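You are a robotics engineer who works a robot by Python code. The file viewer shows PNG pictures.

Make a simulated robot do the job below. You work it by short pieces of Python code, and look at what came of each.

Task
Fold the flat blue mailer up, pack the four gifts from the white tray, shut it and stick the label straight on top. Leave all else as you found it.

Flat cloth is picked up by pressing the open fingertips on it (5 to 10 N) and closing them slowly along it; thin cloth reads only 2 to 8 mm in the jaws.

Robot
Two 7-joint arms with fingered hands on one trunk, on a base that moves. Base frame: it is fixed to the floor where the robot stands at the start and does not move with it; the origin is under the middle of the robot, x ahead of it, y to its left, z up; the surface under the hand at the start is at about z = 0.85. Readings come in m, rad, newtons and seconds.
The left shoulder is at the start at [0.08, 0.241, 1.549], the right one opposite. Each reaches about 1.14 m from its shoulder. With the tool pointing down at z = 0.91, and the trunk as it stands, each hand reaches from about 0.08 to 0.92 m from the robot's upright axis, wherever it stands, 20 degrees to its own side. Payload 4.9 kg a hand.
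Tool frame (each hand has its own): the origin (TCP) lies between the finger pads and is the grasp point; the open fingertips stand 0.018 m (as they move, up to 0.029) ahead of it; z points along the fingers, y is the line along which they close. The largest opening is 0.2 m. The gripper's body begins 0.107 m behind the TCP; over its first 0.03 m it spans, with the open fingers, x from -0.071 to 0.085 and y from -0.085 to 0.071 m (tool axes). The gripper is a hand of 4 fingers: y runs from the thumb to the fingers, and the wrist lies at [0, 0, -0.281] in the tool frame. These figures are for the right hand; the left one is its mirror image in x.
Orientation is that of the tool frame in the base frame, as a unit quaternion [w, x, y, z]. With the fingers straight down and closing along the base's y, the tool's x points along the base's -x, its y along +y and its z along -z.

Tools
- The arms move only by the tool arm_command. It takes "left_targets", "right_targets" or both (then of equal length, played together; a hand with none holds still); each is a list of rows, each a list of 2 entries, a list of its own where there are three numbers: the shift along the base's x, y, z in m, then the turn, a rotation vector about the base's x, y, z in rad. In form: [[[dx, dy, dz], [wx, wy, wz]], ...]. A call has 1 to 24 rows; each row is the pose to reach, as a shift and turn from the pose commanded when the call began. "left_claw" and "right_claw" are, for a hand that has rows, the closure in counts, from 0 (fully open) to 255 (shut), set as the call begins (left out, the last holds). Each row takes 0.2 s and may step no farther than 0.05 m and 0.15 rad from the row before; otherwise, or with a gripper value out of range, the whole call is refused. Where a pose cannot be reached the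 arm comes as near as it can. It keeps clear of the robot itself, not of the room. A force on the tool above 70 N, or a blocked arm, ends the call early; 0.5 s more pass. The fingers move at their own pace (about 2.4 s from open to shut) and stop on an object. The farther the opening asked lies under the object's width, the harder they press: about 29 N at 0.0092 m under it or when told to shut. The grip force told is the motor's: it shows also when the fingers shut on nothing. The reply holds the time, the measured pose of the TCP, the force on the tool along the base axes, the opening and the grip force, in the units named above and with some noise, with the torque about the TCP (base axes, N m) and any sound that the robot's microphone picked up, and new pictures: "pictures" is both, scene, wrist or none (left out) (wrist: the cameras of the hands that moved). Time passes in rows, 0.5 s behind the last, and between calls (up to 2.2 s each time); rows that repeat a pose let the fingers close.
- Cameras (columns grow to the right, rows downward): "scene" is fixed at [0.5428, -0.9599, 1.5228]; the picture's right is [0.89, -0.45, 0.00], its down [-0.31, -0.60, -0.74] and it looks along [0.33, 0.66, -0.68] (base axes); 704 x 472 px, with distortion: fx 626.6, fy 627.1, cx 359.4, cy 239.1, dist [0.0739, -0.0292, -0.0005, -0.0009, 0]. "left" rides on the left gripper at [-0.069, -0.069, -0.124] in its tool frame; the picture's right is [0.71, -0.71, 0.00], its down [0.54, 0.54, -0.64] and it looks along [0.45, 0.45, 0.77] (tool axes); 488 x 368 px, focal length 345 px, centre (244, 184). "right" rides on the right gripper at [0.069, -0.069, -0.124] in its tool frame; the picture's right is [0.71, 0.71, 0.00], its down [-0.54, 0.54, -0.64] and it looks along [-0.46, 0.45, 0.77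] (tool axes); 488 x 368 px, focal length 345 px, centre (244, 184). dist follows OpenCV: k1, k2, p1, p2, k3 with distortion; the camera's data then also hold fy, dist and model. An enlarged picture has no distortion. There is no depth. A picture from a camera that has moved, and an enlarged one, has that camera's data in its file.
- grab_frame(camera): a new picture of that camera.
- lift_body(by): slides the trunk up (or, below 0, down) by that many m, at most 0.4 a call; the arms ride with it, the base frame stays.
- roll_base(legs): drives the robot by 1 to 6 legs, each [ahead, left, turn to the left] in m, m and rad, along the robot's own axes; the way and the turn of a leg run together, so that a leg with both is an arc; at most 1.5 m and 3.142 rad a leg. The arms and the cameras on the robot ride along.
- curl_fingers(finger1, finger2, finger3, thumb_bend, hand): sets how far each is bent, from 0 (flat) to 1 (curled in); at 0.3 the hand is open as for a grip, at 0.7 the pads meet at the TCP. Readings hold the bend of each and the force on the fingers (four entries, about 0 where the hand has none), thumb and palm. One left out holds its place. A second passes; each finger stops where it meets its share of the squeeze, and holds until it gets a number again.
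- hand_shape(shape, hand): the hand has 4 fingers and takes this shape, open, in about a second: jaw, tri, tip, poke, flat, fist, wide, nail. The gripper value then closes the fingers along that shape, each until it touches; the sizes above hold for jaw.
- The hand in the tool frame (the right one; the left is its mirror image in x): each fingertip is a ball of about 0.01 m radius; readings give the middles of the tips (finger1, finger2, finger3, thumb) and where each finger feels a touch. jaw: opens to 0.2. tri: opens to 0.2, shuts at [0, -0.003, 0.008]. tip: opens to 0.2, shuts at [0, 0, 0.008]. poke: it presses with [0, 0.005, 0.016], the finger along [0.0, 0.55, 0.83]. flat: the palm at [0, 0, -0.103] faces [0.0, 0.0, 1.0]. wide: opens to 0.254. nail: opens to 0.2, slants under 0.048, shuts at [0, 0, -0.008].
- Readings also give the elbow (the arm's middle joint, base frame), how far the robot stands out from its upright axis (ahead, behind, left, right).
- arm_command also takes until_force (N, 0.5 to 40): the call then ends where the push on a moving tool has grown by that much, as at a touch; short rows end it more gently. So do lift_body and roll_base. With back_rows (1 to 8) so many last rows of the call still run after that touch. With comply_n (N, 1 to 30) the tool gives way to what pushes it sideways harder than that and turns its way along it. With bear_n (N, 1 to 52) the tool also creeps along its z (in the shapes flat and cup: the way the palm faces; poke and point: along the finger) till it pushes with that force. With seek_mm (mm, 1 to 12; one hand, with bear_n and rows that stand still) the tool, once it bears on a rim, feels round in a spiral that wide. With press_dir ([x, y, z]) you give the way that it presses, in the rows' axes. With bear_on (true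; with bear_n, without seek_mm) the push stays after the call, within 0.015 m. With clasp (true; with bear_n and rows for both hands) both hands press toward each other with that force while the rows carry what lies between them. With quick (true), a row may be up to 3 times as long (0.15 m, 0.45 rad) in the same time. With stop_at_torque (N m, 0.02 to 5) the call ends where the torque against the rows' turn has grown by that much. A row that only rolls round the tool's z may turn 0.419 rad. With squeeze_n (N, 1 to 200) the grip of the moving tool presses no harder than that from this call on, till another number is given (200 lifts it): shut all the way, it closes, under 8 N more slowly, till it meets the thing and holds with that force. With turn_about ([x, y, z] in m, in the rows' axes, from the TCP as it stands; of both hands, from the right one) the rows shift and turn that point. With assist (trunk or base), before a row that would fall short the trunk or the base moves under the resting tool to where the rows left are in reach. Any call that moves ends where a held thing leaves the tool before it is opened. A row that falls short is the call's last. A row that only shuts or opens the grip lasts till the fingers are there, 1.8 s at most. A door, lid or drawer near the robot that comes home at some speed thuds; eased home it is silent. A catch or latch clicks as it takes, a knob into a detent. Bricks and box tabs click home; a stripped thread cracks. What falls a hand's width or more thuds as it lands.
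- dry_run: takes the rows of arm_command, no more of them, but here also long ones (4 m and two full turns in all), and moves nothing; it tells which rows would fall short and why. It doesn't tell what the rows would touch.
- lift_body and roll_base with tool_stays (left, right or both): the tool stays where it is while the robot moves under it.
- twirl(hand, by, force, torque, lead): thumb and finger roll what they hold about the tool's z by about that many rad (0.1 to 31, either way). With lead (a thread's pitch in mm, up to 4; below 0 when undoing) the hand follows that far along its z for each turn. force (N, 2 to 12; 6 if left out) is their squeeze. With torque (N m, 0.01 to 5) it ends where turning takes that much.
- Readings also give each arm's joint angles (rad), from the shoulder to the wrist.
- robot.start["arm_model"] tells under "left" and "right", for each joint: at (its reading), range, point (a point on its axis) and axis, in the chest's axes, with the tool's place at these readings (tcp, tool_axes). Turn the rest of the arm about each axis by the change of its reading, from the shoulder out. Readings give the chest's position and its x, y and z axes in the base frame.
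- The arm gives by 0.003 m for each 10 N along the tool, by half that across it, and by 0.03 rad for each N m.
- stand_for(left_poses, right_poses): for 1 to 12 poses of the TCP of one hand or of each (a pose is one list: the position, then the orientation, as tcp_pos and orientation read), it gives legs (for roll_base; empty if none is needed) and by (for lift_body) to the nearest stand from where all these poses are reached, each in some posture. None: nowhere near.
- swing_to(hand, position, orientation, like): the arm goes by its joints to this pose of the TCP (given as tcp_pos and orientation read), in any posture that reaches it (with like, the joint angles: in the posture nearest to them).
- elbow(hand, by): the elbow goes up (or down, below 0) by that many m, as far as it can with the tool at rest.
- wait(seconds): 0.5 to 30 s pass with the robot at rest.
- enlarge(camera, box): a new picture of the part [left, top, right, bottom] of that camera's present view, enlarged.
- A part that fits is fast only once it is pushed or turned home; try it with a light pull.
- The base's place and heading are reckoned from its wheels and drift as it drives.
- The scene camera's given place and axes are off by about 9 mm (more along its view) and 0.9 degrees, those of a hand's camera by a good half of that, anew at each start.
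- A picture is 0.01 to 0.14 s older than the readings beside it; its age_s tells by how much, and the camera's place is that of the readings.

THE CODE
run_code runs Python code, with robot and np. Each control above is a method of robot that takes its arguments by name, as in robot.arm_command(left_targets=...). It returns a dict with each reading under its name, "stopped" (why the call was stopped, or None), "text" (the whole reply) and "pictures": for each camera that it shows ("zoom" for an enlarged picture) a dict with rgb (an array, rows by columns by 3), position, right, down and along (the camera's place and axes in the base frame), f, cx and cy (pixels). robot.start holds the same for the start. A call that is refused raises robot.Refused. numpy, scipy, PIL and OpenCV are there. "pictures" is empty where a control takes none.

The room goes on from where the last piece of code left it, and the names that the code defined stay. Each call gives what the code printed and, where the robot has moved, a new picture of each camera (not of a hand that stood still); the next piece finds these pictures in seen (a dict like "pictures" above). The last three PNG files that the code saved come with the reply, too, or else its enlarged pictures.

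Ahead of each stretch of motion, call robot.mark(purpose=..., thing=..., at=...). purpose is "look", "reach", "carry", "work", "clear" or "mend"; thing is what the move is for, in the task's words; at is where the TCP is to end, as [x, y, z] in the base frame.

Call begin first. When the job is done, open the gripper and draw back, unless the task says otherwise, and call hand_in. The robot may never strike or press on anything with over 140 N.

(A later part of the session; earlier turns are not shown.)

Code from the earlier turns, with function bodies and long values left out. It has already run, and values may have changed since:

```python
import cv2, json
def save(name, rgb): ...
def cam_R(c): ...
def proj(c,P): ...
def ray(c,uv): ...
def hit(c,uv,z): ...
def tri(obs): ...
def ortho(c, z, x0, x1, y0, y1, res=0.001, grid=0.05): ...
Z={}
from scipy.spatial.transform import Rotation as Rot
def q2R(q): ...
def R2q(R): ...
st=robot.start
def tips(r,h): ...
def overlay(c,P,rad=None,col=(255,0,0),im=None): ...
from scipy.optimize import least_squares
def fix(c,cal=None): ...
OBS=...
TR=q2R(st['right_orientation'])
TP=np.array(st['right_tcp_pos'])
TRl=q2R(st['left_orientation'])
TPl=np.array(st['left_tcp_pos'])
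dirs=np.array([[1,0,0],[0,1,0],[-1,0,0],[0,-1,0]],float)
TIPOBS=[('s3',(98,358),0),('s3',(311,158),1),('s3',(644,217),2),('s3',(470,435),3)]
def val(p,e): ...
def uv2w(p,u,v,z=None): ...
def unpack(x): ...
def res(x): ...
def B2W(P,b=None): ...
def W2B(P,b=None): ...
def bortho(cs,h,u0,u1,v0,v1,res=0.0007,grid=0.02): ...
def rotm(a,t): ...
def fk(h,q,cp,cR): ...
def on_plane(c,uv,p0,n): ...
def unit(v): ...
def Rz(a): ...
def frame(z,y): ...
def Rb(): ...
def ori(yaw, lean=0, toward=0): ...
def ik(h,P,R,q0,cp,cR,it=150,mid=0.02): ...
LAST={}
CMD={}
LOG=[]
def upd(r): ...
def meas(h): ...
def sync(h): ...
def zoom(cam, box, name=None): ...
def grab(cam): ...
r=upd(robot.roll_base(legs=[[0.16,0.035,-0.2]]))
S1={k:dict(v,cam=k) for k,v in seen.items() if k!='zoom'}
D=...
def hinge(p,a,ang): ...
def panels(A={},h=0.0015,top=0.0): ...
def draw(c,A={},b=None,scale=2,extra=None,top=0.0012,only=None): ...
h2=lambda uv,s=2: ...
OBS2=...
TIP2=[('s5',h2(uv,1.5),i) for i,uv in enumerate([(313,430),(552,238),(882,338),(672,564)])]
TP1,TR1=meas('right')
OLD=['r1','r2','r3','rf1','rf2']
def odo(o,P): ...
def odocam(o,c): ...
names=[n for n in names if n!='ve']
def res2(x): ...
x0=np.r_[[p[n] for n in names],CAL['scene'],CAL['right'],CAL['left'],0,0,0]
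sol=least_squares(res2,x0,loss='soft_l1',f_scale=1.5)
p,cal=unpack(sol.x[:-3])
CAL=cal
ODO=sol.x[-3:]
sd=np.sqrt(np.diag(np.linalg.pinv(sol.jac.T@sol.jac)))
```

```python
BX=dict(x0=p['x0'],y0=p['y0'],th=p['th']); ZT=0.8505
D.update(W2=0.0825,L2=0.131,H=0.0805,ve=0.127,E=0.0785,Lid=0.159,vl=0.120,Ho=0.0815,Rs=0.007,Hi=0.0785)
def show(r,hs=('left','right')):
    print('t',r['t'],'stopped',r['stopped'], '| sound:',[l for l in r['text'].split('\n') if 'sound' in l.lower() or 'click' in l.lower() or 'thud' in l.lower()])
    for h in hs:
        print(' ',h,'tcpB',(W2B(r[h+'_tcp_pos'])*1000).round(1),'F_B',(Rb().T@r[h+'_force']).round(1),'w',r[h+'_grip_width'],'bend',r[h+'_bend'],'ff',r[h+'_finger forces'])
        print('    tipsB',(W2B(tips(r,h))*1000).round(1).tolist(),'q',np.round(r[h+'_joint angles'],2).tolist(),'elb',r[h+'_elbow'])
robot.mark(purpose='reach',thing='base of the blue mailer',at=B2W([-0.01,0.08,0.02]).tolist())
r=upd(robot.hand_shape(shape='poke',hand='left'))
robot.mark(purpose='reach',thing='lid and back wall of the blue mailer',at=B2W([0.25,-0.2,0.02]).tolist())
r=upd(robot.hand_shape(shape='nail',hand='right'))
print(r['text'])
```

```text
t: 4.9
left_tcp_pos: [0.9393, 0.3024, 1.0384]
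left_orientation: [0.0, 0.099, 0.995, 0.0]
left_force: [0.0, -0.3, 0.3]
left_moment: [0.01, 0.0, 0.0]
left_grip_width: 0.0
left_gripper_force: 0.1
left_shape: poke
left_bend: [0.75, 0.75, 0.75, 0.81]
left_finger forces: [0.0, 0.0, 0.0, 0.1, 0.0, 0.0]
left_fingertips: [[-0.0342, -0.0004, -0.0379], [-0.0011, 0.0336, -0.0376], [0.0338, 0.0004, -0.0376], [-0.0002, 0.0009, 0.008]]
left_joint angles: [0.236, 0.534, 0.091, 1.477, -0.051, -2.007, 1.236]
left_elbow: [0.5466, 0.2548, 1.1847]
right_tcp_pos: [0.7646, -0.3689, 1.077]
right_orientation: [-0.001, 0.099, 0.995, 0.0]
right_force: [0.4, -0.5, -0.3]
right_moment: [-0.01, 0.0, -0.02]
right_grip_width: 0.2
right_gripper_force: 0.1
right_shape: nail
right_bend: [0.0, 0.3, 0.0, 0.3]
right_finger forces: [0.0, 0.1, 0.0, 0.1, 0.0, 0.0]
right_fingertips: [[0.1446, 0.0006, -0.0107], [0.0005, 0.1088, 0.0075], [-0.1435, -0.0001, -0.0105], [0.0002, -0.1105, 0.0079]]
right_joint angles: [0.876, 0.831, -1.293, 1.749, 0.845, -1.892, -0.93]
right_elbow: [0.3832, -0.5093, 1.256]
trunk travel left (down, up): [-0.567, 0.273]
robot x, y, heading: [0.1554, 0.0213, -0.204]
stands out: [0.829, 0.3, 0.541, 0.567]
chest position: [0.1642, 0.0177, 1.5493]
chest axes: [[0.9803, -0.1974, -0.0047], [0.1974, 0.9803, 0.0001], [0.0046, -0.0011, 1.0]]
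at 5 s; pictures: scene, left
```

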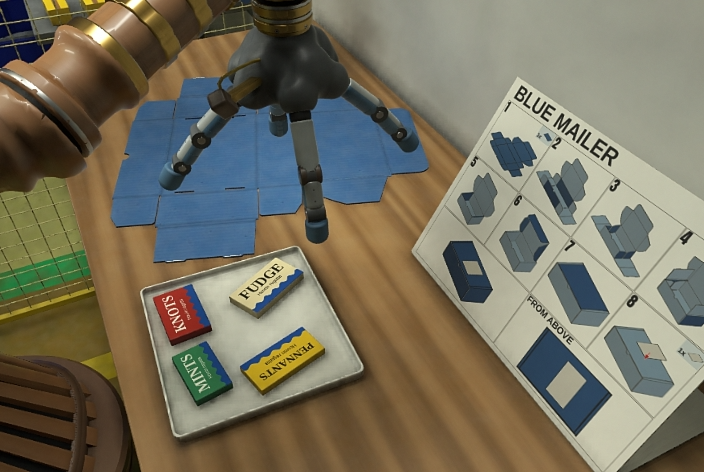

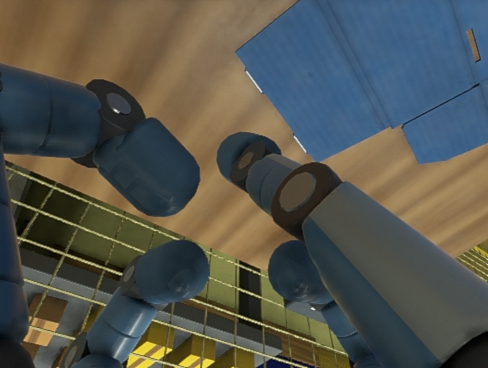

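```python
from scipy.interpolate import PchipInterpolator
from scipy.spatial.transform import Slerp
def ang(Ra,Rb_): return np.linalg.norm(Rot.from_matrix(Ra@Rb_.T).as_rotvec())
def ease(t,a=0.25):
    t=np.asarray(t,float); vm=1/(1-a)
    return np.where(t<a,vm*t*t/(2*a),np.where(t>1-a,1-vm*(1-t)**2/(2*a),vm*(t-a/2)))
def path(start,wps,v=0.04,w=0.12,n=None,a=0.2,lin=False):
    W=[start]+[(np.asarray(P,float),R) for P,R in wps]
    vs=v if np.ndim(v) else [v]*len(wps)
    T=np.r_[0,np.cumsum([max(np.linalg.norm(W[i+1][0]-W[i][0])/vs[i],ang(W[i+1][1],W[i][1])/w,1e-3) for i in range(len(wps))])]
    Ps=np.array([x[0] for x in W])
    f=(lambda s:np.stack([np.interp(s,T,Ps[:,k]) for k in range(3)],-1)) if lin or len(W)==2 else PchipInterpolator(T,Ps)
    sl=Slerp(T,Rot.from_matrix([x[1] for x in W]))
    N=n or max(1,int(np.ceil(T[-1]/(1-a))))
    while True:
        s=np.clip((ease(np.arange(1,N+1)/N,a) if a>0 else np.arange(1,N+1)/N)*T[-1],0,T[-1])
        out=list(zip(f(s),sl(s).as_matrix())); al=[start]+out
        if n or all(np.linalg.norm(al[i+1][0]-al[i][0])<0.049 and ang(al[i+1][1],al[i][1])<0.147 for i in range(N)): return out
        N+=1
def torows(h,poses):
    P0,R0=CMD[h]; return [[[float(x) for x in P-P0],[float(x) for x in Rot.from_matrix(R@R0.T).as_rotvec()]] for P,R in poses]
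def BP(P,R,tip=(0,0,0)):
    # box-frame place (m) of a tool point, box-frame orientation -> world TCP pose
    Rw=Rb()@R; return B2W(P)-Rw@np.asarray(tip,float),Rw
def plan(L=None,R=None,**kw):
    ps={h:path(CMD[h],x,**kw) for h,x in(('left',L),('right',R)) if x}
    n=max(len(x) for x in ps.values()); kw['n']=n
    return {h:path(CMD[h],x,**kw) for h,x in(('left',L),('right',R)) if x}
def dry(ps):
    r=robot.dry_run(**{h+'_targets':torows(h,x[:24] if len(x)<=24 else [x[int(i)] for i in np.linspace(0,len(x)-1,24)]) for h,x in ps.items()}); print(len(next(iter(ps.values()))),'rows:',r['text'])
def run(ps,quiet=False,**kw):
    n=len(next(iter(ps.values()))); k=int(np.ceil(n/24)); cuts=np.linspace(0,n,k+1).round().astype(int)
    for i in range(k):
        part={h:x[cuts[i]:cuts[i+1]] for h,x in ps.items()}
        r=upd(robot.arm_command(**{h+'_targets':torows(h,x) for h,x in part.items()},**kw))
        for h,x in part.items():
            if r['stopped'] or kw.get('bear_n') or kw.get('comply_n'): sync(h)
            else: CMD[h]=x[-1]
        if r['stopped']: break
    if not quiet:
        show(r,tuple(ps))
        for h,x in ps.items(): print('   ',h,'off by',(Rb().T@(meas(h)[0]-x[-1][0])*1000).round(1),'mm',round(ang(meas(h)[1],x[-1][1]),3),'rad')
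    return r
def mark(purpose,thing,at): robot.mark(purpose=purpose,thing=thing,at=[float(x) for x in at])
sync('left'); sync('right')
POKE=(0,0.001,0.008)
for h in('left','right'): print(h,W2B(CMD[h][0]).round(3),(Rb().T@CMD[h][1]).round(2).tolist())
cpn=lambda:(np.array(LAST['chest position']),np.array(LAST['chest axes']).T)
for dz in(0,-0.1,-0.15,-0.2):
    c_,R_=cpn(); print(dz)
    for h,(P,R) in[('right',BP((0.299,-0.142,0.005),ori(160))),('right',BP((0.299,-0.142,0.005),ori(160,8,200))),('right',BP((0.03,-0.142,0.22),ori(160,65,180))),('left',BP((-0.03,0.07,0.013),ori(-20,33,150),POKE)),('left',BP((-0.03,0.07,0.013),ori(105,33,150),POKE))]:
        q,n,m,pts=ik(h,P,R,LAST[h+'_joint angles'],c_+[0,0,dz],R_); print('  ',h,'err %.3f margin %.2f'%(n,m),q.round(2),pts[3].round(2))
```

```text
left [0.083 0.287 0.188] [[-0.99, -0.15, 0.0], [-0.15, 0.99, 0.0], [0.0, 0.0, -1.0]]
right [ 0.151 -0.404  0.226] [[-0.99, -0.15, -0.0], [-0.15, 0.99, -0.0], [0.0, -0.0, -1.0]]
0
   right err 1.308 margin 0.00 [-1.87  0.96 -1.56  0.03 -0.48  2.01 -3.  ] [0.11 0.13 1.29]
   right err 0.015 margin 0.00 [-0.26  1.06 -1.42  0.03  1.39 -0.93 -2.33] [ 0.58 -0.23  1.33]
   right err 0.000 margin 0.48 [ 0.89  0.37 -2.02  2.   -0.77 -1.53 -1.52] [ 0.29 -0.34  1.13]
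   left err 0.000 margin 0.67 [ 0.24 -0.18  0.01  1.86  0.47 -1.33 -0.78] [0.24 0.24 1.1 ]
   left err 0.000 margin 0.69 [ 0.04 -0.18  0.17  1.86  0.48 -1.32  1.44] [0.24 0.25 1.1 ]
-0.1
   right err 0.002 margin 0.13 [-0.19  1.17 -1.2   0.16  1.14 -1.23 -2.29] [ 0.6  -0.21  1.28]
   right err 0.000 margin 0.71 [ 0.1   1.08 -1.36  0.74  1.02 -1.22 -1.98] [ 0.58 -0.31  1.25]
   right err 0.000 margin 0.39 [ 0.8   0.23 -1.79  2.18 -0.79 -1.57 -1.82] [ 0.27 -0.29  1.01]
   left err 0.000 margin 0.46 [ 0.18 -0.15  0.06  2.08  0.46 -1.55 -0.67] [0.26 0.24 1.  ]
   left err 0.000 margin 0.47 [ 0.01 -0.15  0.21  2.08  0.47 -1.54  1.55] [0.26 0.25 1.  ]
-0.15
   right err 0.000 margin 0.52 [-0.    1.18 -1.31  0.55  1.15 -1.37 -2.09] [ 0.6  -0.28  1.24]
   right err 0.000 margin 0.71 [ 0.16  1.13 -1.39  0.88  1.04 -1.3  -1.92] [ 0.58 -0.34  1.21]
   right err 0.000 margin 0.09 [ 0.5   0.64 -1.71  2.25 -0.53 -1.92 -1.57] [ 0.41 -0.37  1.04]
   left err 0.000 margin 0.34 [ 0.19 -0.11  0.05  2.17  0.46 -1.67 -0.61] [0.27 0.24 0.95]
   left err 0.000 margin 0.35 [-0.08 -0.12  0.3   2.17  0.47 -1.65  1.6 ] [0.27 0.26 0.95]
-0.2
   right err 0.000 margin 0.58 [ 0.07  1.24 -1.41  0.7   1.23 -1.42 -2.01] [ 0.61 -0.31  1.21]
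   right err 0.000 margin 0.66 [ 0.21  1.21 -1.45  0.97  1.13 -1.34 -1.86] [ 0.59 -0.36  1.19]
   right err 0.000 margin 0.09 [ 0.08  1.77 -2.14  2.3   0.61 -1.92 -0.31] [ 0.62 -0.32  1.41]
   left err 0.000 margin 0.21 [ 0.3  -0.06 -0.05  2.25  0.46 -1.79 -0.56] [0.3  0.24 0.9 ]
   left err 0.000 margin 0.22 [-0.   -0.06  0.24  2.25  0.47 -1.78  1.64] [0.3  0.25 0.9 ]
at 5 s; pictures: none, as the robot has not moved
```

```python
holdR=ori(100,35,150)
holdP=np.array([-0.04,0.07,0.013])
mark('reach','base and lid of the blue mailer',BP((0.299,-0.142,0.045),ori(160))[0])
r=upd(robot.lift_body(by=-0.12)); sync('left'); sync('right'); show(r)
ps=plan(L=[BP(holdP+[0,0,0.012],holdR,POKE)],R=[BP((0.19,-0.25,0.085),ori(125)),BP((0.299,-0.142,0.045),ori(160))])
for P,R in ps['right']: print((P+R@[-0.156,0,-0.01]).round(3),(P+R@[0,-0.12,0]).round(3))
dry(ps)
```

```text
t 6.9 stopped None | sound: []
  left tcpB [ 82.2 287.7  69.4] F_B [-0.2 -0.2 -0.5] w 0.0 bend [0.75, 0.75, 0.75, 0.81] ff [0.1, 0.1, 0.0, 0.0, 0.0, 0.1]
    tipsB [[116.1, 292.6, 107.3], [78.1, 321.1, 107.0], [48.7, 282.9, 107.0], [82.3, 288.6, 61.4]] q [0.23, 0.54, 0.09, 1.48, -0.05, -2.01, 1.24] elb [0.5448, 0.252, 1.0651]
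  right tcpB [ 150.9 -403.9  107.8] F_B [-0.4 -0.   0.1] w 0.1996 bend [0.0, 0.3, 0.0, 0.3] ff [0.0, 0.0, 0.0, 0.0, 0.0, 0.1]
    tipsB [[6.7, -426.4, 121.3], [133.6, -296.5, 100.3], [294.9, -381.5, 120.4], [167.7, -513.1, 99.9]] q [0.87, 0.83, -1.29, 1.75, 0.85, -1.89, -0.93] elb [0.3847, -0.5129, 1.1358]
[ 0.922 -0.388  0.967] [ 0.748 -0.479  0.957]
[ 0.936 -0.354  0.964] [ 0.768 -0.456  0.954]
[ 0.957 -0.303  0.959] [ 0.8   -0.423  0.95 ]
[ 0.977 -0.255  0.954] [ 0.835 -0.391  0.944]
[ 0.997 -0.214  0.948] [ 0.87  -0.364  0.938]
[ 1.016 -0.179  0.942] [ 0.906 -0.342  0.932]
[ 1.034 -0.146  0.935] [ 0.943 -0.321  0.925]
[ 1.051 -0.116  0.928] [ 0.98  -0.299  0.918]
[ 1.067 -0.089  0.92 ] [ 1.018 -0.28   0.91 ]
[ 1.082 -0.069  0.913] [ 1.054 -0.263  0.903]
[ 1.092 -0.058  0.907] [ 1.078 -0.255  0.897]
[ 1.095 -0.056  0.906] [ 1.086 -0.252  0.896]
12 rows: every row is in reach
left fingertips at the last pose, as now bent (base frame): [[0.762, 0.158, 0.928], [0.74, 0.191, 0.901], [0.701, 0.163, 0.898], [0.748, 0.141, 0.875]]
right fingertips at the last pose, as now bent (base frame): [[0.899, -0.286, 0.908], [0.91, -0.104, 0.887], [1.087, -0.063, 0.908], [1.077, -0.246, 0.887]]
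at 7 s; pictures: scene, right, left
```

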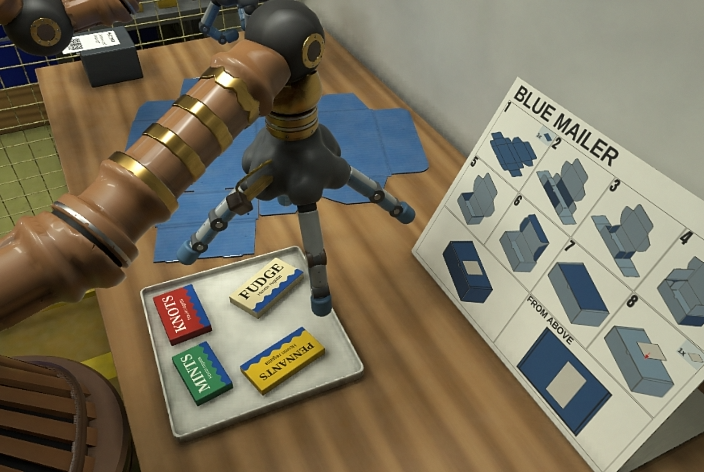

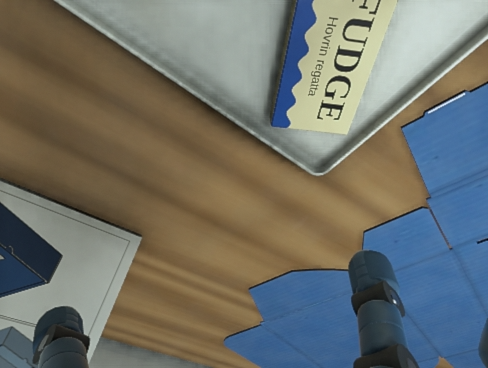

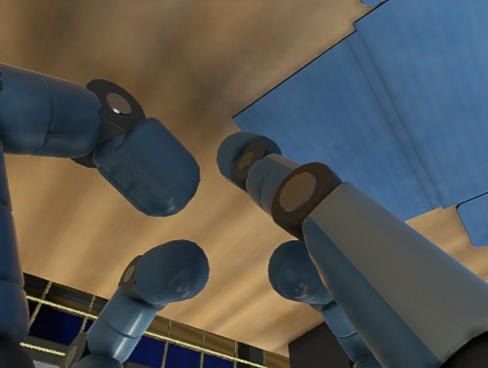

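```python
r=run(ps,right_claw=215)
print(r['right_fingertips'])
z=zoom('scene',[300,90,450,190]); save('a.png',draw(z,scale=1.3,extra=tips(LAST,'right')))
c=grab('right'); save('b.png',draw(c,extra=tips(LAST,'right')))
c=grab('left'); save('c.png',draw(c,extra=tips(LAST,'left')))
```

```text
t 10.5 stopped None | sound: []
  left tcpB [-44.7  69.5  30.2] F_B [ 0.3  0.  -0.6] w 0.0 bend [0.75, 0.75, 0.75, 0.81] ff [0.0, 0.0, 0.0, 0.1, 0.1, 0.0]
    tipsB [[-33.9, 88.2, 76.4], [-64.8, 111.6, 49.2], [-92.6, 72.4, 46.1], [-40.6, 68.1, 23.4]] q [0.09, -0.18, 0.17, 2.17, 0.5, -1.59, 1.46] elb [0.2463, 0.2487, 0.9825]
  right tcpB [ 297.8 -140.9   43.5] F_B [-0.4 -0.5 -0.2] w 0.0319 bend [0.0, 0.71, 0.0, 0.58] ff [0.0, 0.1, 0.0, 0.0, 0.1, 0.1]
    tipsB [[247.6, -277.9, 56.7], [276.6, -132.9, 53.5], [348.1, -4.1, 56.4], [322.4, -149.5, 52.4]] q [0.04, 1.17, -1.3, 0.65, 1.12, -1.41, -2.05] elb [0.6011, -0.2935, 1.2641]
    left off by [-0.8 -1.9 -1.7] mm 0.002 rad
    right off by [-1.2  1.1 -1.5] mm 0.005 rad
[[0.1459, 0.0, -0.0132], [-0.0002, 0.0227, -0.0099], [-0.1457, -0.0001, -0.0129], [-0.0004, -0.026, -0.009]]
at 11 s; pictures: scene, right, left, a.png, b.png, c.png
```

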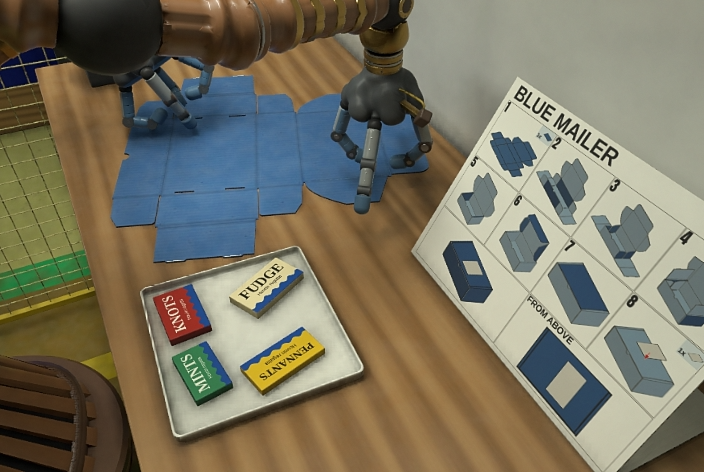

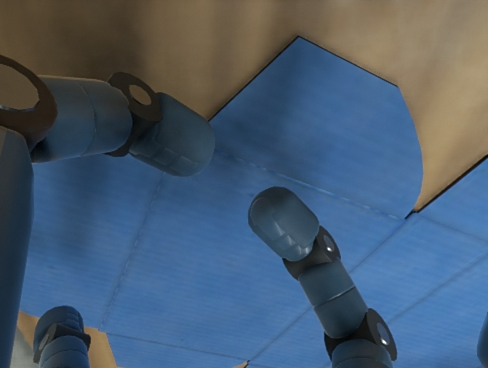

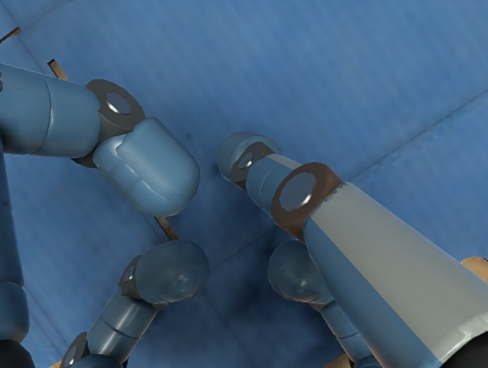

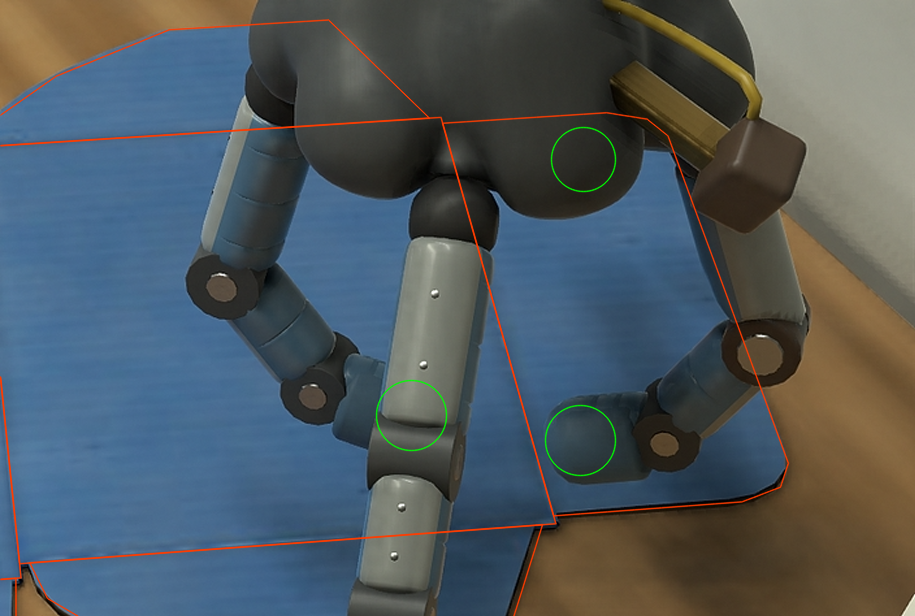

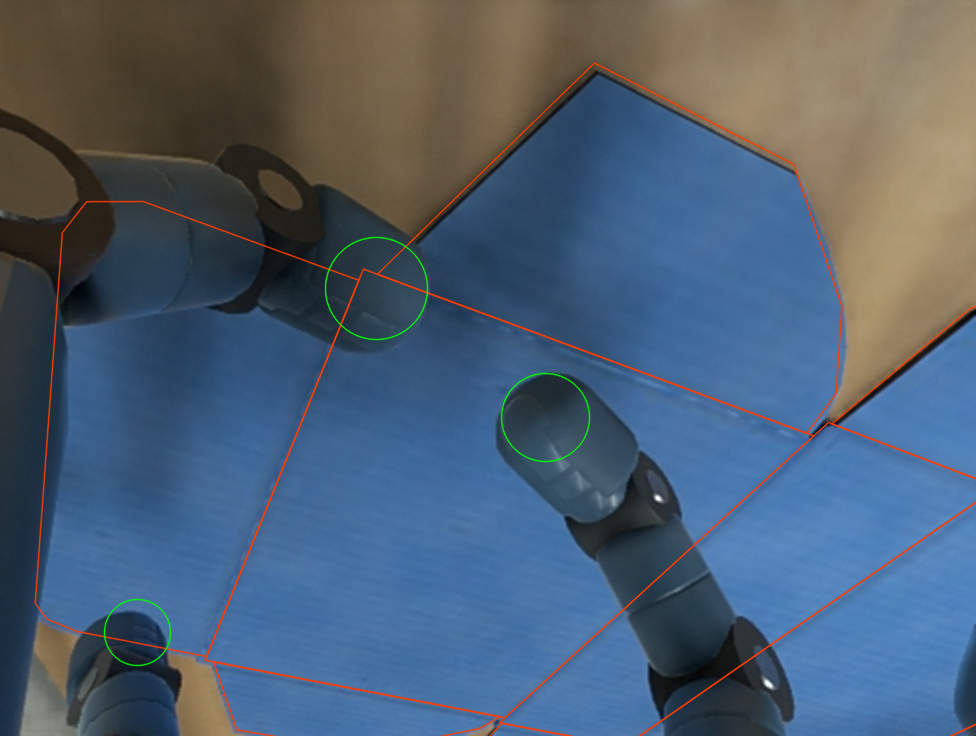

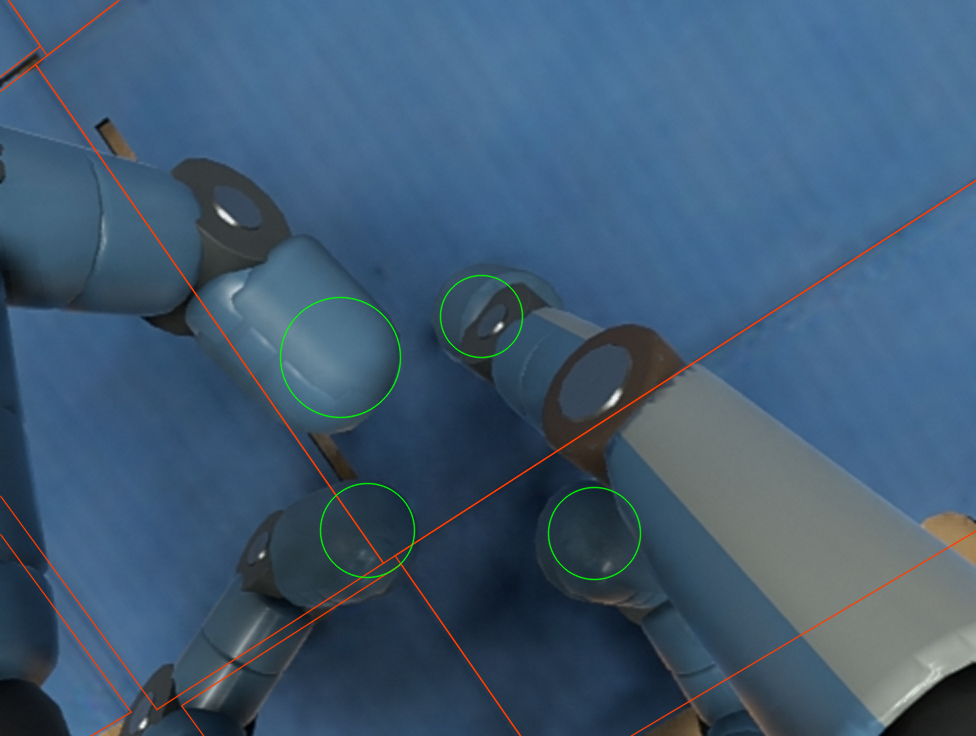

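```python
r=upd(robot.curl_fingers(hand='right',finger1=1.0,finger2=1.0,finger3=1.0)); show(r,('right',))
print(r['right_fingertips'], r['right_shape'])
z=zoom('scene',[300,90,450,190]); save('a.png',draw(z,scale=1.3,extra=tips(LAST,'right')))
c=grab('right'); save('b.png',draw(c,extra=tips(LAST,'right')))
```

```text
t 11.8 stopped None | sound: []
  right tcpB [ 297.9 -141.2   43.4] F_B [-0.1  0.6  0.7] w 0.0916 bend [0.33, 0.87, 0.35, 0.59] ff [0.0, 0.0, 0.0, 0.0, 0.0, 0.1]
    tipsB [[263.8, -235.7, 30.7], [304.4, -142.8, 77.3], [331.3, -50.3, 31.1], [322.8, -150.5, 51.2]] q [0.04, 1.17, -1.3, 0.65, 1.12, -1.41, -2.05] elb [0.6011, -0.2935, 1.2641]
[[0.1005, -0.0006, 0.0129], [-0.0006, -0.0065, -0.0339], [-0.0968, -0.0002, 0.0121], [0.0002, -0.0266, -0.0079]] fingers
at 12 s; pictures: scene, right, a.png, b.png
```

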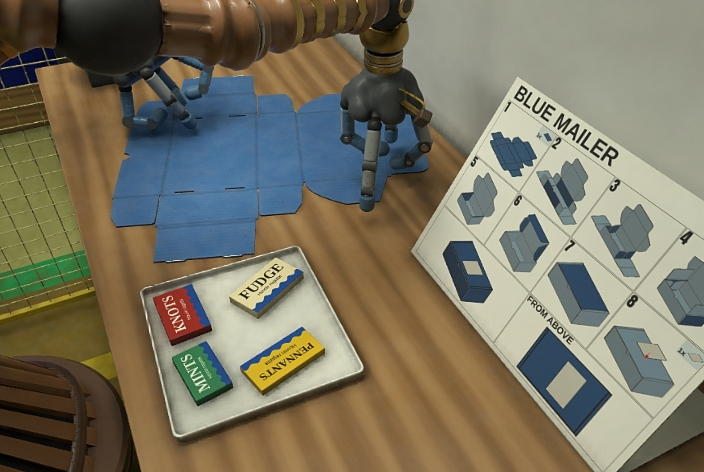

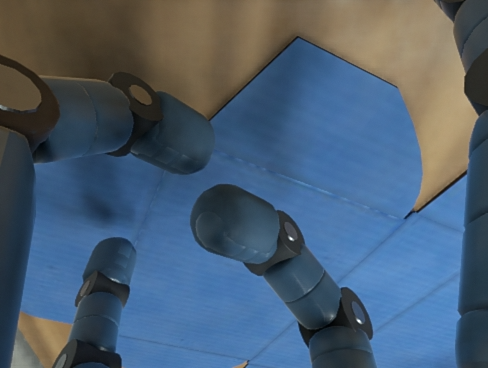

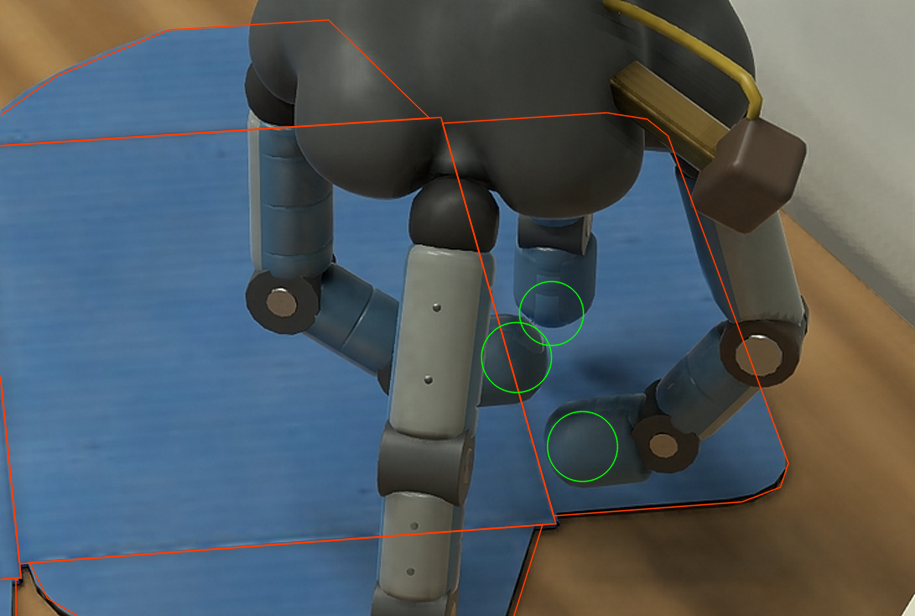

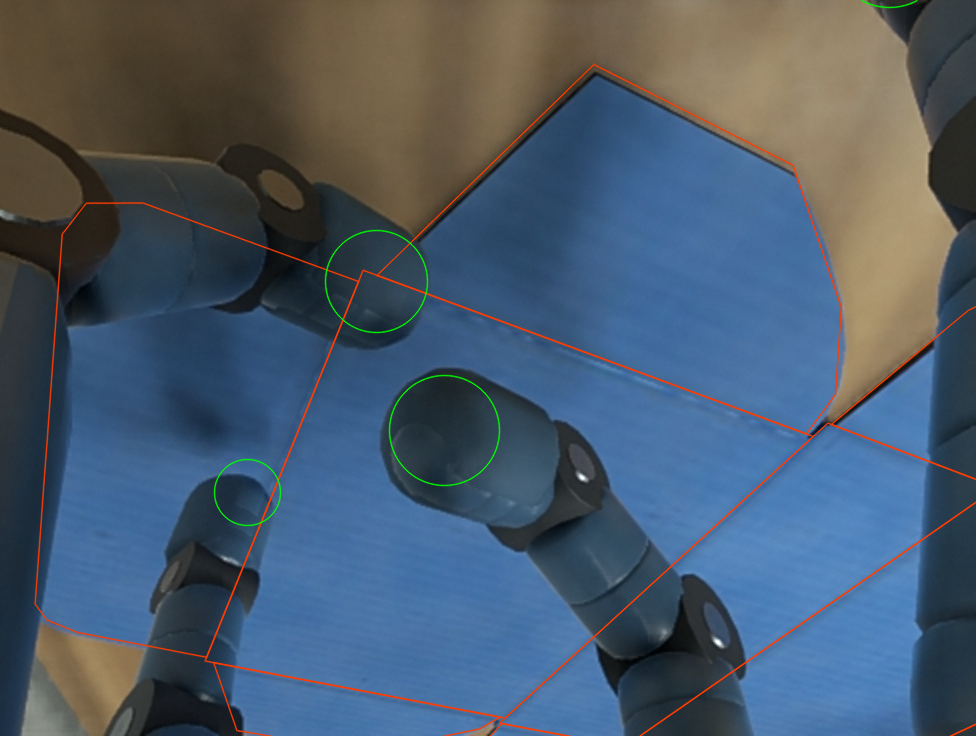

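```python
mark('work','hold the base of the blue mailer down',BP(holdP,holdR,POKE)[0])
ps=plan(L=[BP(holdP+[0,0,-0.008],holdR,POKE)],v=0.004,a=0)
r=run(ps,until_force=3)
show(r,('right',)); print(r['right_fingertips'])
```

```text
t 13.3 stopped stopped in row 5 (left hand): the force on the tool changed by as much as was asked; the commanded pose now lies on the row's line, as far along as the tool got | sound: []
  left tcpB [-44.8  70.5  20.5] F_B [-0.4 -1.6  1.1] w 0.0 bend [0.75, 0.75, 0.75, 0.82] ff [0.1, 0.0, 0.1, 0.0, 0.3, 0.0]
    tipsB [[-34.0, 89.2, 66.7], [-65.0, 112.6, 39.5], [-92.8, 73.4, 36.4], [-41.2, 67.5, 13.4]] q [0.09, -0.19, 0.17, 2.15, 0.5, -1.56, 1.45] elb [0.2406, 0.2505, 0.9834]
    left off by [-0.9 -0.9  8.6] mm 0.002 rad
t 13.3 stopped stopped in row 5 (left hand): the force on the tool changed by as much as was asked; the commanded pose now lies on the row's line, as far along as the tool got | sound: []
  right tcpB [ 297.9 -140.9   43.3] F_B [0.3 0.  0.4] w 0.0182 bend [0.69, 1.0, 0.71, 0.56] ff [0.0, 0.0, 0.0, 0.0, 0.0, 0.0]
    tipsB [[293.0, -155.9, 37.5], [323.4, -150.2, 100.2], [302.5, -128.8, 43.7], [321.5, -149.8, 50.4]] q [0.04, 1.17, -1.3, 0.65, 1.12, -1.41, -2.05] elb [0.6008, -0.2952, 1.265]
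[[0.0157, -0.0006, 0.0058], [0.0, -0.0268, -0.057], [-0.013, -0.0001, -0.0004], [0.0002, -0.0251, -0.0072]]
at 13 s; pictures: scene, right, left
```

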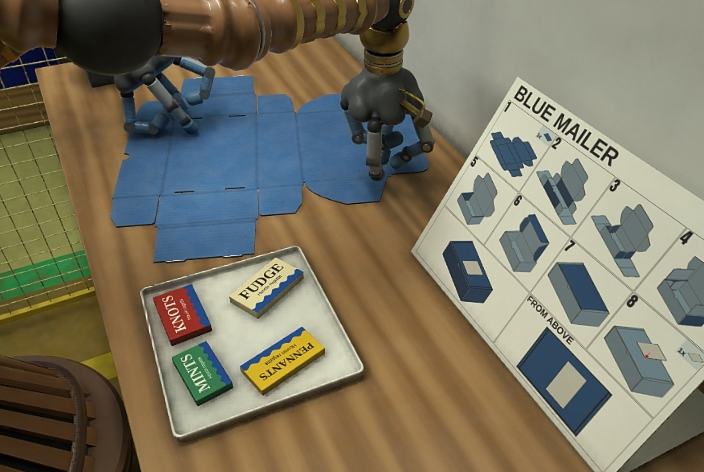

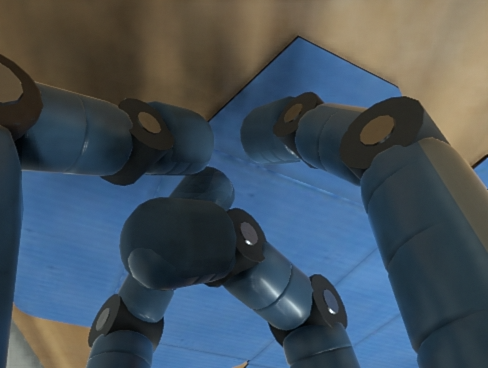

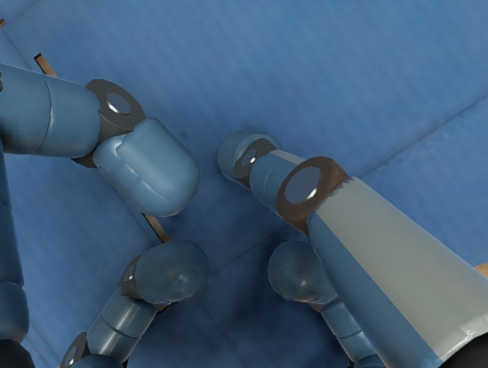

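```python
r=upd(robot.arm_command(left_targets=[[[0,0,0],[0,0,0]]]*5,bear_n=9,bear_on=True,press_dir=[0,0,-1])); sync('left')
show(r); print(r['right_fingertips']); print(r['text'][:400])
z=zoom('scene',[300,90,450,190]); save('a.png',draw(z,scale=1.3,extra=tips(LAST,'right')))
```

```text
t 14.6 stopped None | sound: []
  left tcpB [-45.1  70.6  20.4] F_B [ 0.  -0.9  9.9] w 0.0 bend [0.75, 0.75, 0.75, 0.8] ff [0.1, 0.0, 0.0, 0.0, 10.0, 0.1]
    tipsB [[-34.4, 89.5, 66.6], [-65.2, 112.9, 39.1], [-93.1, 73.7, 36.0], [-41.4, 67.6, 13.3]] q [0.09, -0.19, 0.17, 2.15, 0.51, -1.56, 1.44] elb [0.239, 0.25, 0.9825]
  right tcpB [ 297.6 -141.5   43.5] F_B [ 0.1 -0.5 -0.1] w 0.0127 bend [0.73, 1.0, 0.75, 0.6] ff [0.1, 0.0, 0.1, 0.1, 0.1, 0.0]
    tipsB [[294.6, -149.1, 43.6], [323.0, -150.8, 100.4], [300.0, -136.3, 51.0], [321.1, -150.3, 50.6]] q [0.04, 1.17, -1.3, 0.65, 1.12, -1.4, -2.05] elb [0.6016, -0.293, 1.2652]
[[0.0082, 0.0002, -0.0001], [0.0, -0.0268, -0.057], [-0.0057, -0.0005, -0.0075], [0.0002, -0.0251, -0.0072]]
t: 14.6
left_tcp_pos: [0.7448, 0.1438, 0.8709]
left_orientation: [0.213, 0.086, 0.949, -0.215]
left_force: [-0.3, -0.9, 9.9]
left_mean force: [-0.27, -0.38, 8.18]
left_still pressing with: 9
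left_moment: [-0.05, -0.02, 0.0]
left_grip_width: 0.0
left_gripper_force: 0.0
left_shape: poke
left_bend: [0.75, 0.75, 0.75, 0.8]
left_finger forces: [0.1, 0.0, 0.0, 0.0, 10.0, 0.1]
left_fingertips: [[-0.0342,
at 15 s; pictures: scene, right, a.png
```

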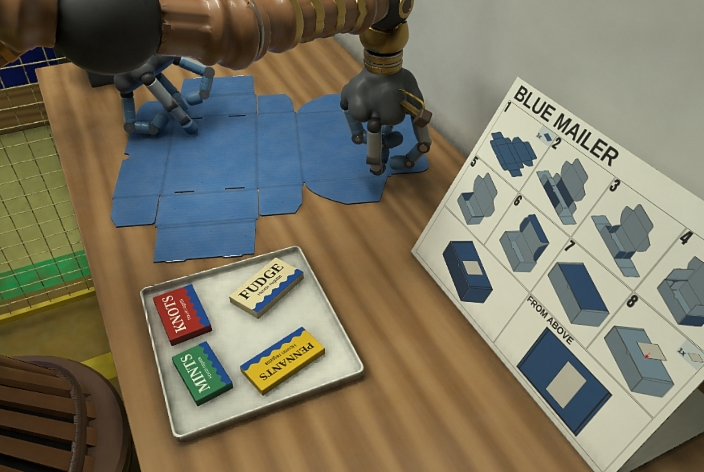

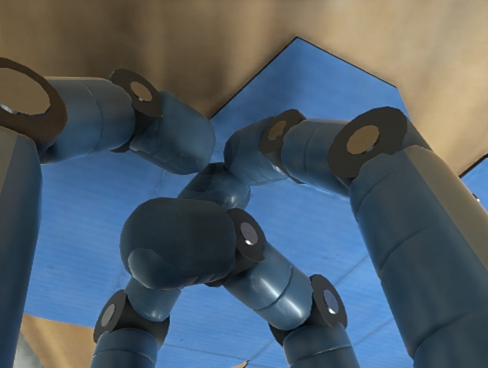

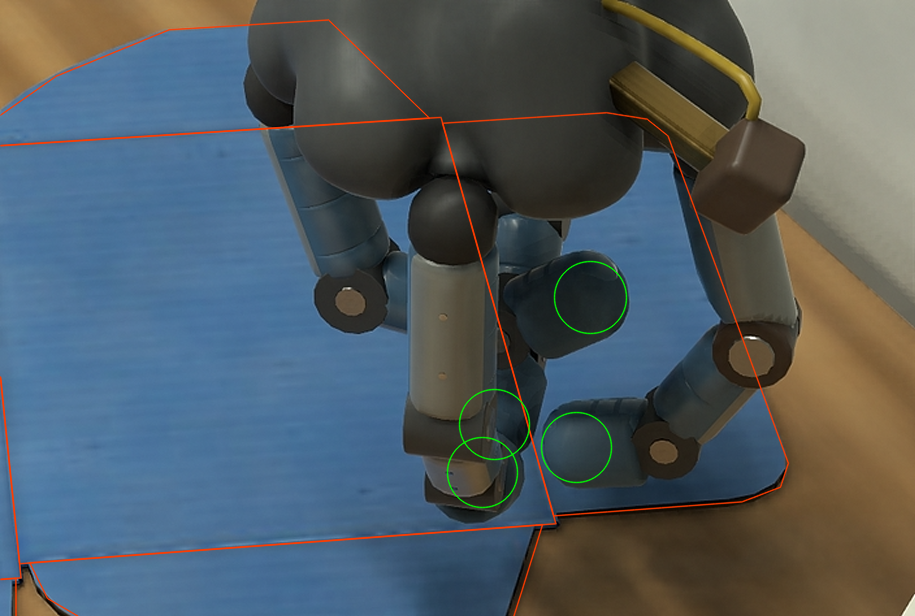

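```python
mark('reach','edge of the lid of the blue mailer',B2W([0.299,-0.141,0.006]))
r=upd(robot.curl_fingers(hand='right',finger1=0.0,finger3=0.0)); print(r['right_fingertips'])
Rs=ori(160,1.0,250)
ps=plan(R=[BP((0.300,-0.141,0.016),Rs)],n=8)
r=run(ps); print(r['right_fingertips'])
ps=plan(R=[BP((0.300,-0.141,-0.003),Rs)],v=0.0025,a=0)
r=run(ps,until_force=2.0); print(r['right_fingertips'])
z=zoom('scene',[330,130,450,210]); save('a.png',draw(z,scale=1.3,extra=tips(LAST,'right')))
c=zoom('right',[120,60,320,210]); save('b.png',draw(c,extra=tips(LAST,'right')))
```

```text
[[0.0521, -0.0004, 0.0162], [0.0, -0.0268, -0.057], [-0.0518, 0.0003, 0.0142], [0.0002, -0.0251, -0.0072]]
t 18.0 stopped None | sound: []
  right tcpB [ 298.8 -141.8   17. ] F_B [0.8 0.1 0.5] w 0.1276 bend [0.0, 1.0, 0.04, 0.59] ff [0.0, 0.0, 0.0, 0.0, 0.0, 0.0]
    tipsB [[250.4, -273.7, 25.1], [323.7, -151.9, 74.0], [346.8, -10.3, 29.2], [323.0, -150.2, 24.8]] q [0.01, 1.15, -1.29, 0.56, 1.12, -1.34, -2.09] elb [0.5991, -0.2796, 1.258]
    right off by [-1.2 -0.8  1. ] mm 0.003 rad
[[0.1403, 0.0, -0.0104], [0.0, -0.0268, -0.057], [-0.1402, 0.0002, -0.0099], [-0.0006, -0.0256, -0.0078]]
t 20.2 stopped stopped in row 8 (right hand): the force on the tool changed by as much as was asked; the commanded pose now lies on the row's line, as far along as the tool got | sound: []
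  right tcpB [ 300.2 -142.3    2.1] F_B [ 0.9 -0.1  1.1] w 0.1266 bend [0.08, 1.0, 0.03, 0.59] ff [0.3, 0.0, 0.1, 0.1, 0.4, 0.0]
    tipsB [[252.2, -273.2, 9.9], [325.2, -152.3, 59.1], [348.2, -10.8, 13.9], [323.3, -150.9, 11.2]] q [-0.03, 1.14, -1.27, 0.48, 1.12, -1.31, -2.13] elb [0.598, -0.2603, 1.2552]
    right off by [ 0.2 -1.3  5.1] mm 0.005 rad
[[0.1393, 0.0001, -0.0097], [0.0, -0.0268, -0.057], [-0.1402, 0.0002, -0.0099], [0.0, -0.0246, -0.0091]]
at 20 s; pictures: scene, right, a.png, b.png
```

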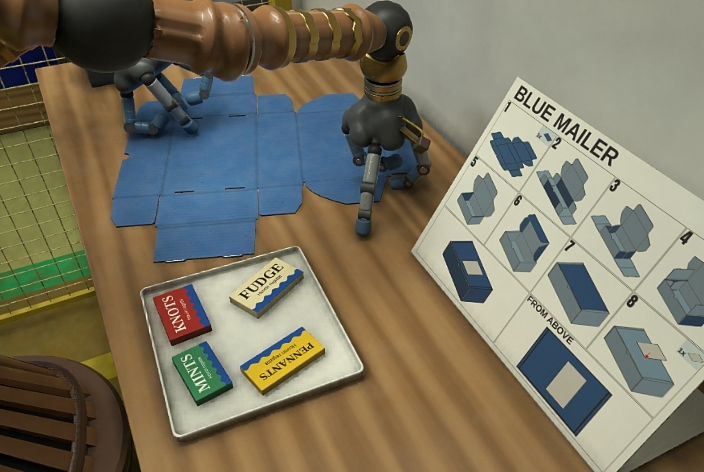

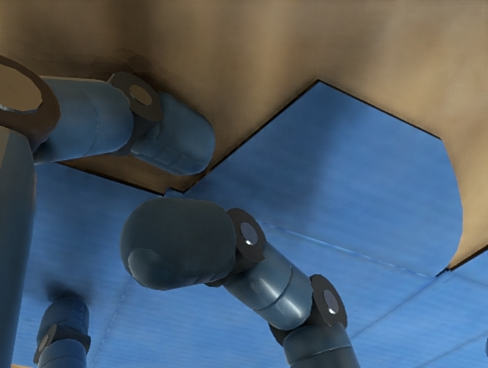

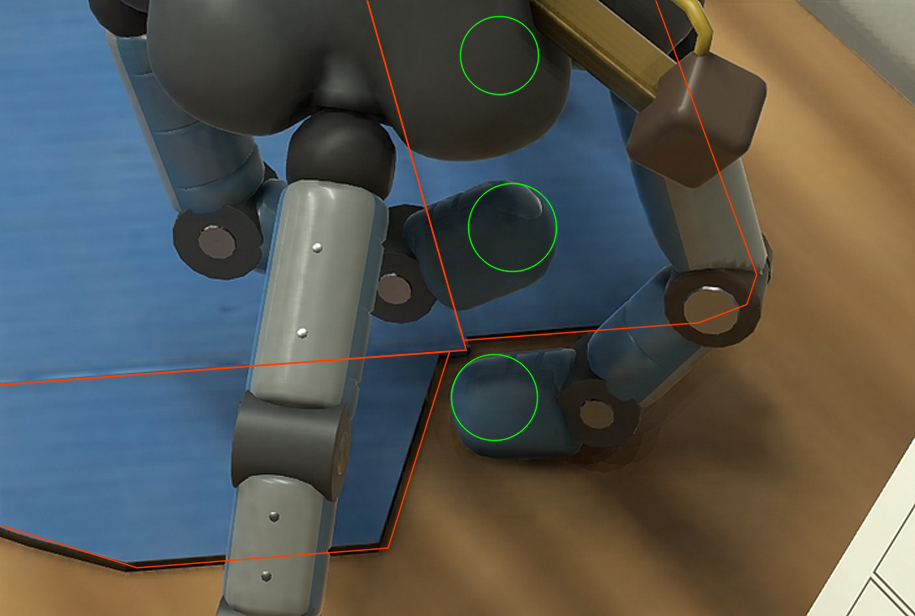

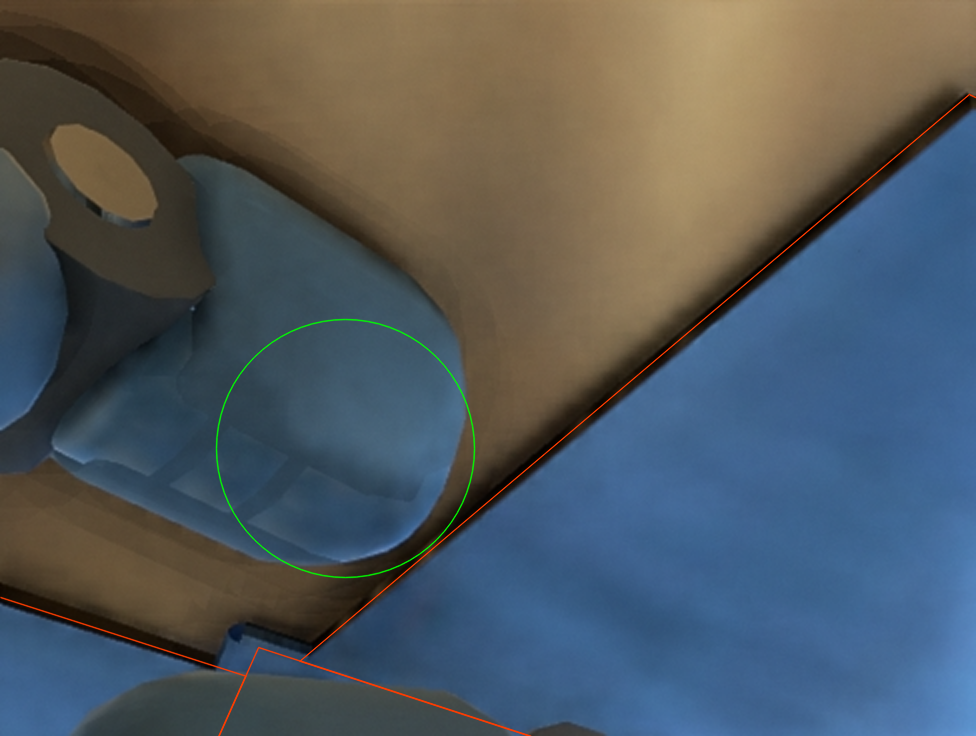

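```python
mark('work','get under the lid of the blue mailer',B2W([0.285,-0.137,0.002]))
P,R=CMD['right']; d=Rb()@[np.cos(np.radians(160)),np.sin(np.radians(160)),0]
ps=plan(R=[(P+0.017*d+[0,0,-0.0004],R)],v=0.002,a=0)
r=run(ps,until_force=3.0); print(r['right_fingertips']); show(r,('left',))
z=zoom('scene',[330,130,450,210]); save('a.png',draw(z,scale=1.3,extra=tips(LAST,'right')))
c=zoom('right',[120,60,320,210]); save('b.png',draw(c,extra=tips(LAST,'right')))
```

```text
t 22.3 stopped stopped in row 8 (right hand): the force on the tool changed by as much as was asked; the commanded pose now lies on the row's line, as far along as the tool got | sound: []
  right tcpB [ 290.1 -137.6    3.1] F_B [ 2.4 -0.3 -0.2] w 0.1271 bend [0.06, 1.0, 0.03, 0.59] ff [0.0, 0.0, 0.0, 0.0, 2.0, 0.0]
    tipsB [[242.0, -268.5, 10.6], [315.0, -147.7, 60.1], [338.1, -6.1, 15.3], [315.1, -147.6, 9.8]] q [0.01, 1.12, -1.28, 0.59, 1.1, -1.33, -2.07] elb [0.5949, -0.2804, 1.2462]
    right off by [ 5.8 -1.1  1.4] mm 0.003 rad
[[0.1393, 0.0001, -0.0097], [0.0, -0.0268, -0.057], [-0.1402, 0.0002, -0.0099], [0.0006, -0.0269, -0.0067]]
t 22.3 stopped stopped in row 8 (right hand): the force on the tool changed by as much as was asked; the commanded pose now lies on the row's line, as far along as the tool got | sound: []
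  left tcpB [-45.1  70.7  20.3] F_B [-0.1 -0.3  9.7] w 0.0 bend [0.75, 0.75, 0.75, 0.82] ff [0.0, 0.1, 0.1, 0.1, 9.2, 0.0]
    tipsB [[-34.5, 89.4, 66.6], [-65.3, 112.9, 39.2], [-93.1, 73.7, 35.9], [-41.5, 67.7, 13.2]] q [0.09, -0.19, 0.17, 2.15, 0.51, -1.56, 1.44] elb [0.239, 0.25, 0.9825]
at 22 s; pictures: scene, right, a.png, b.png
```

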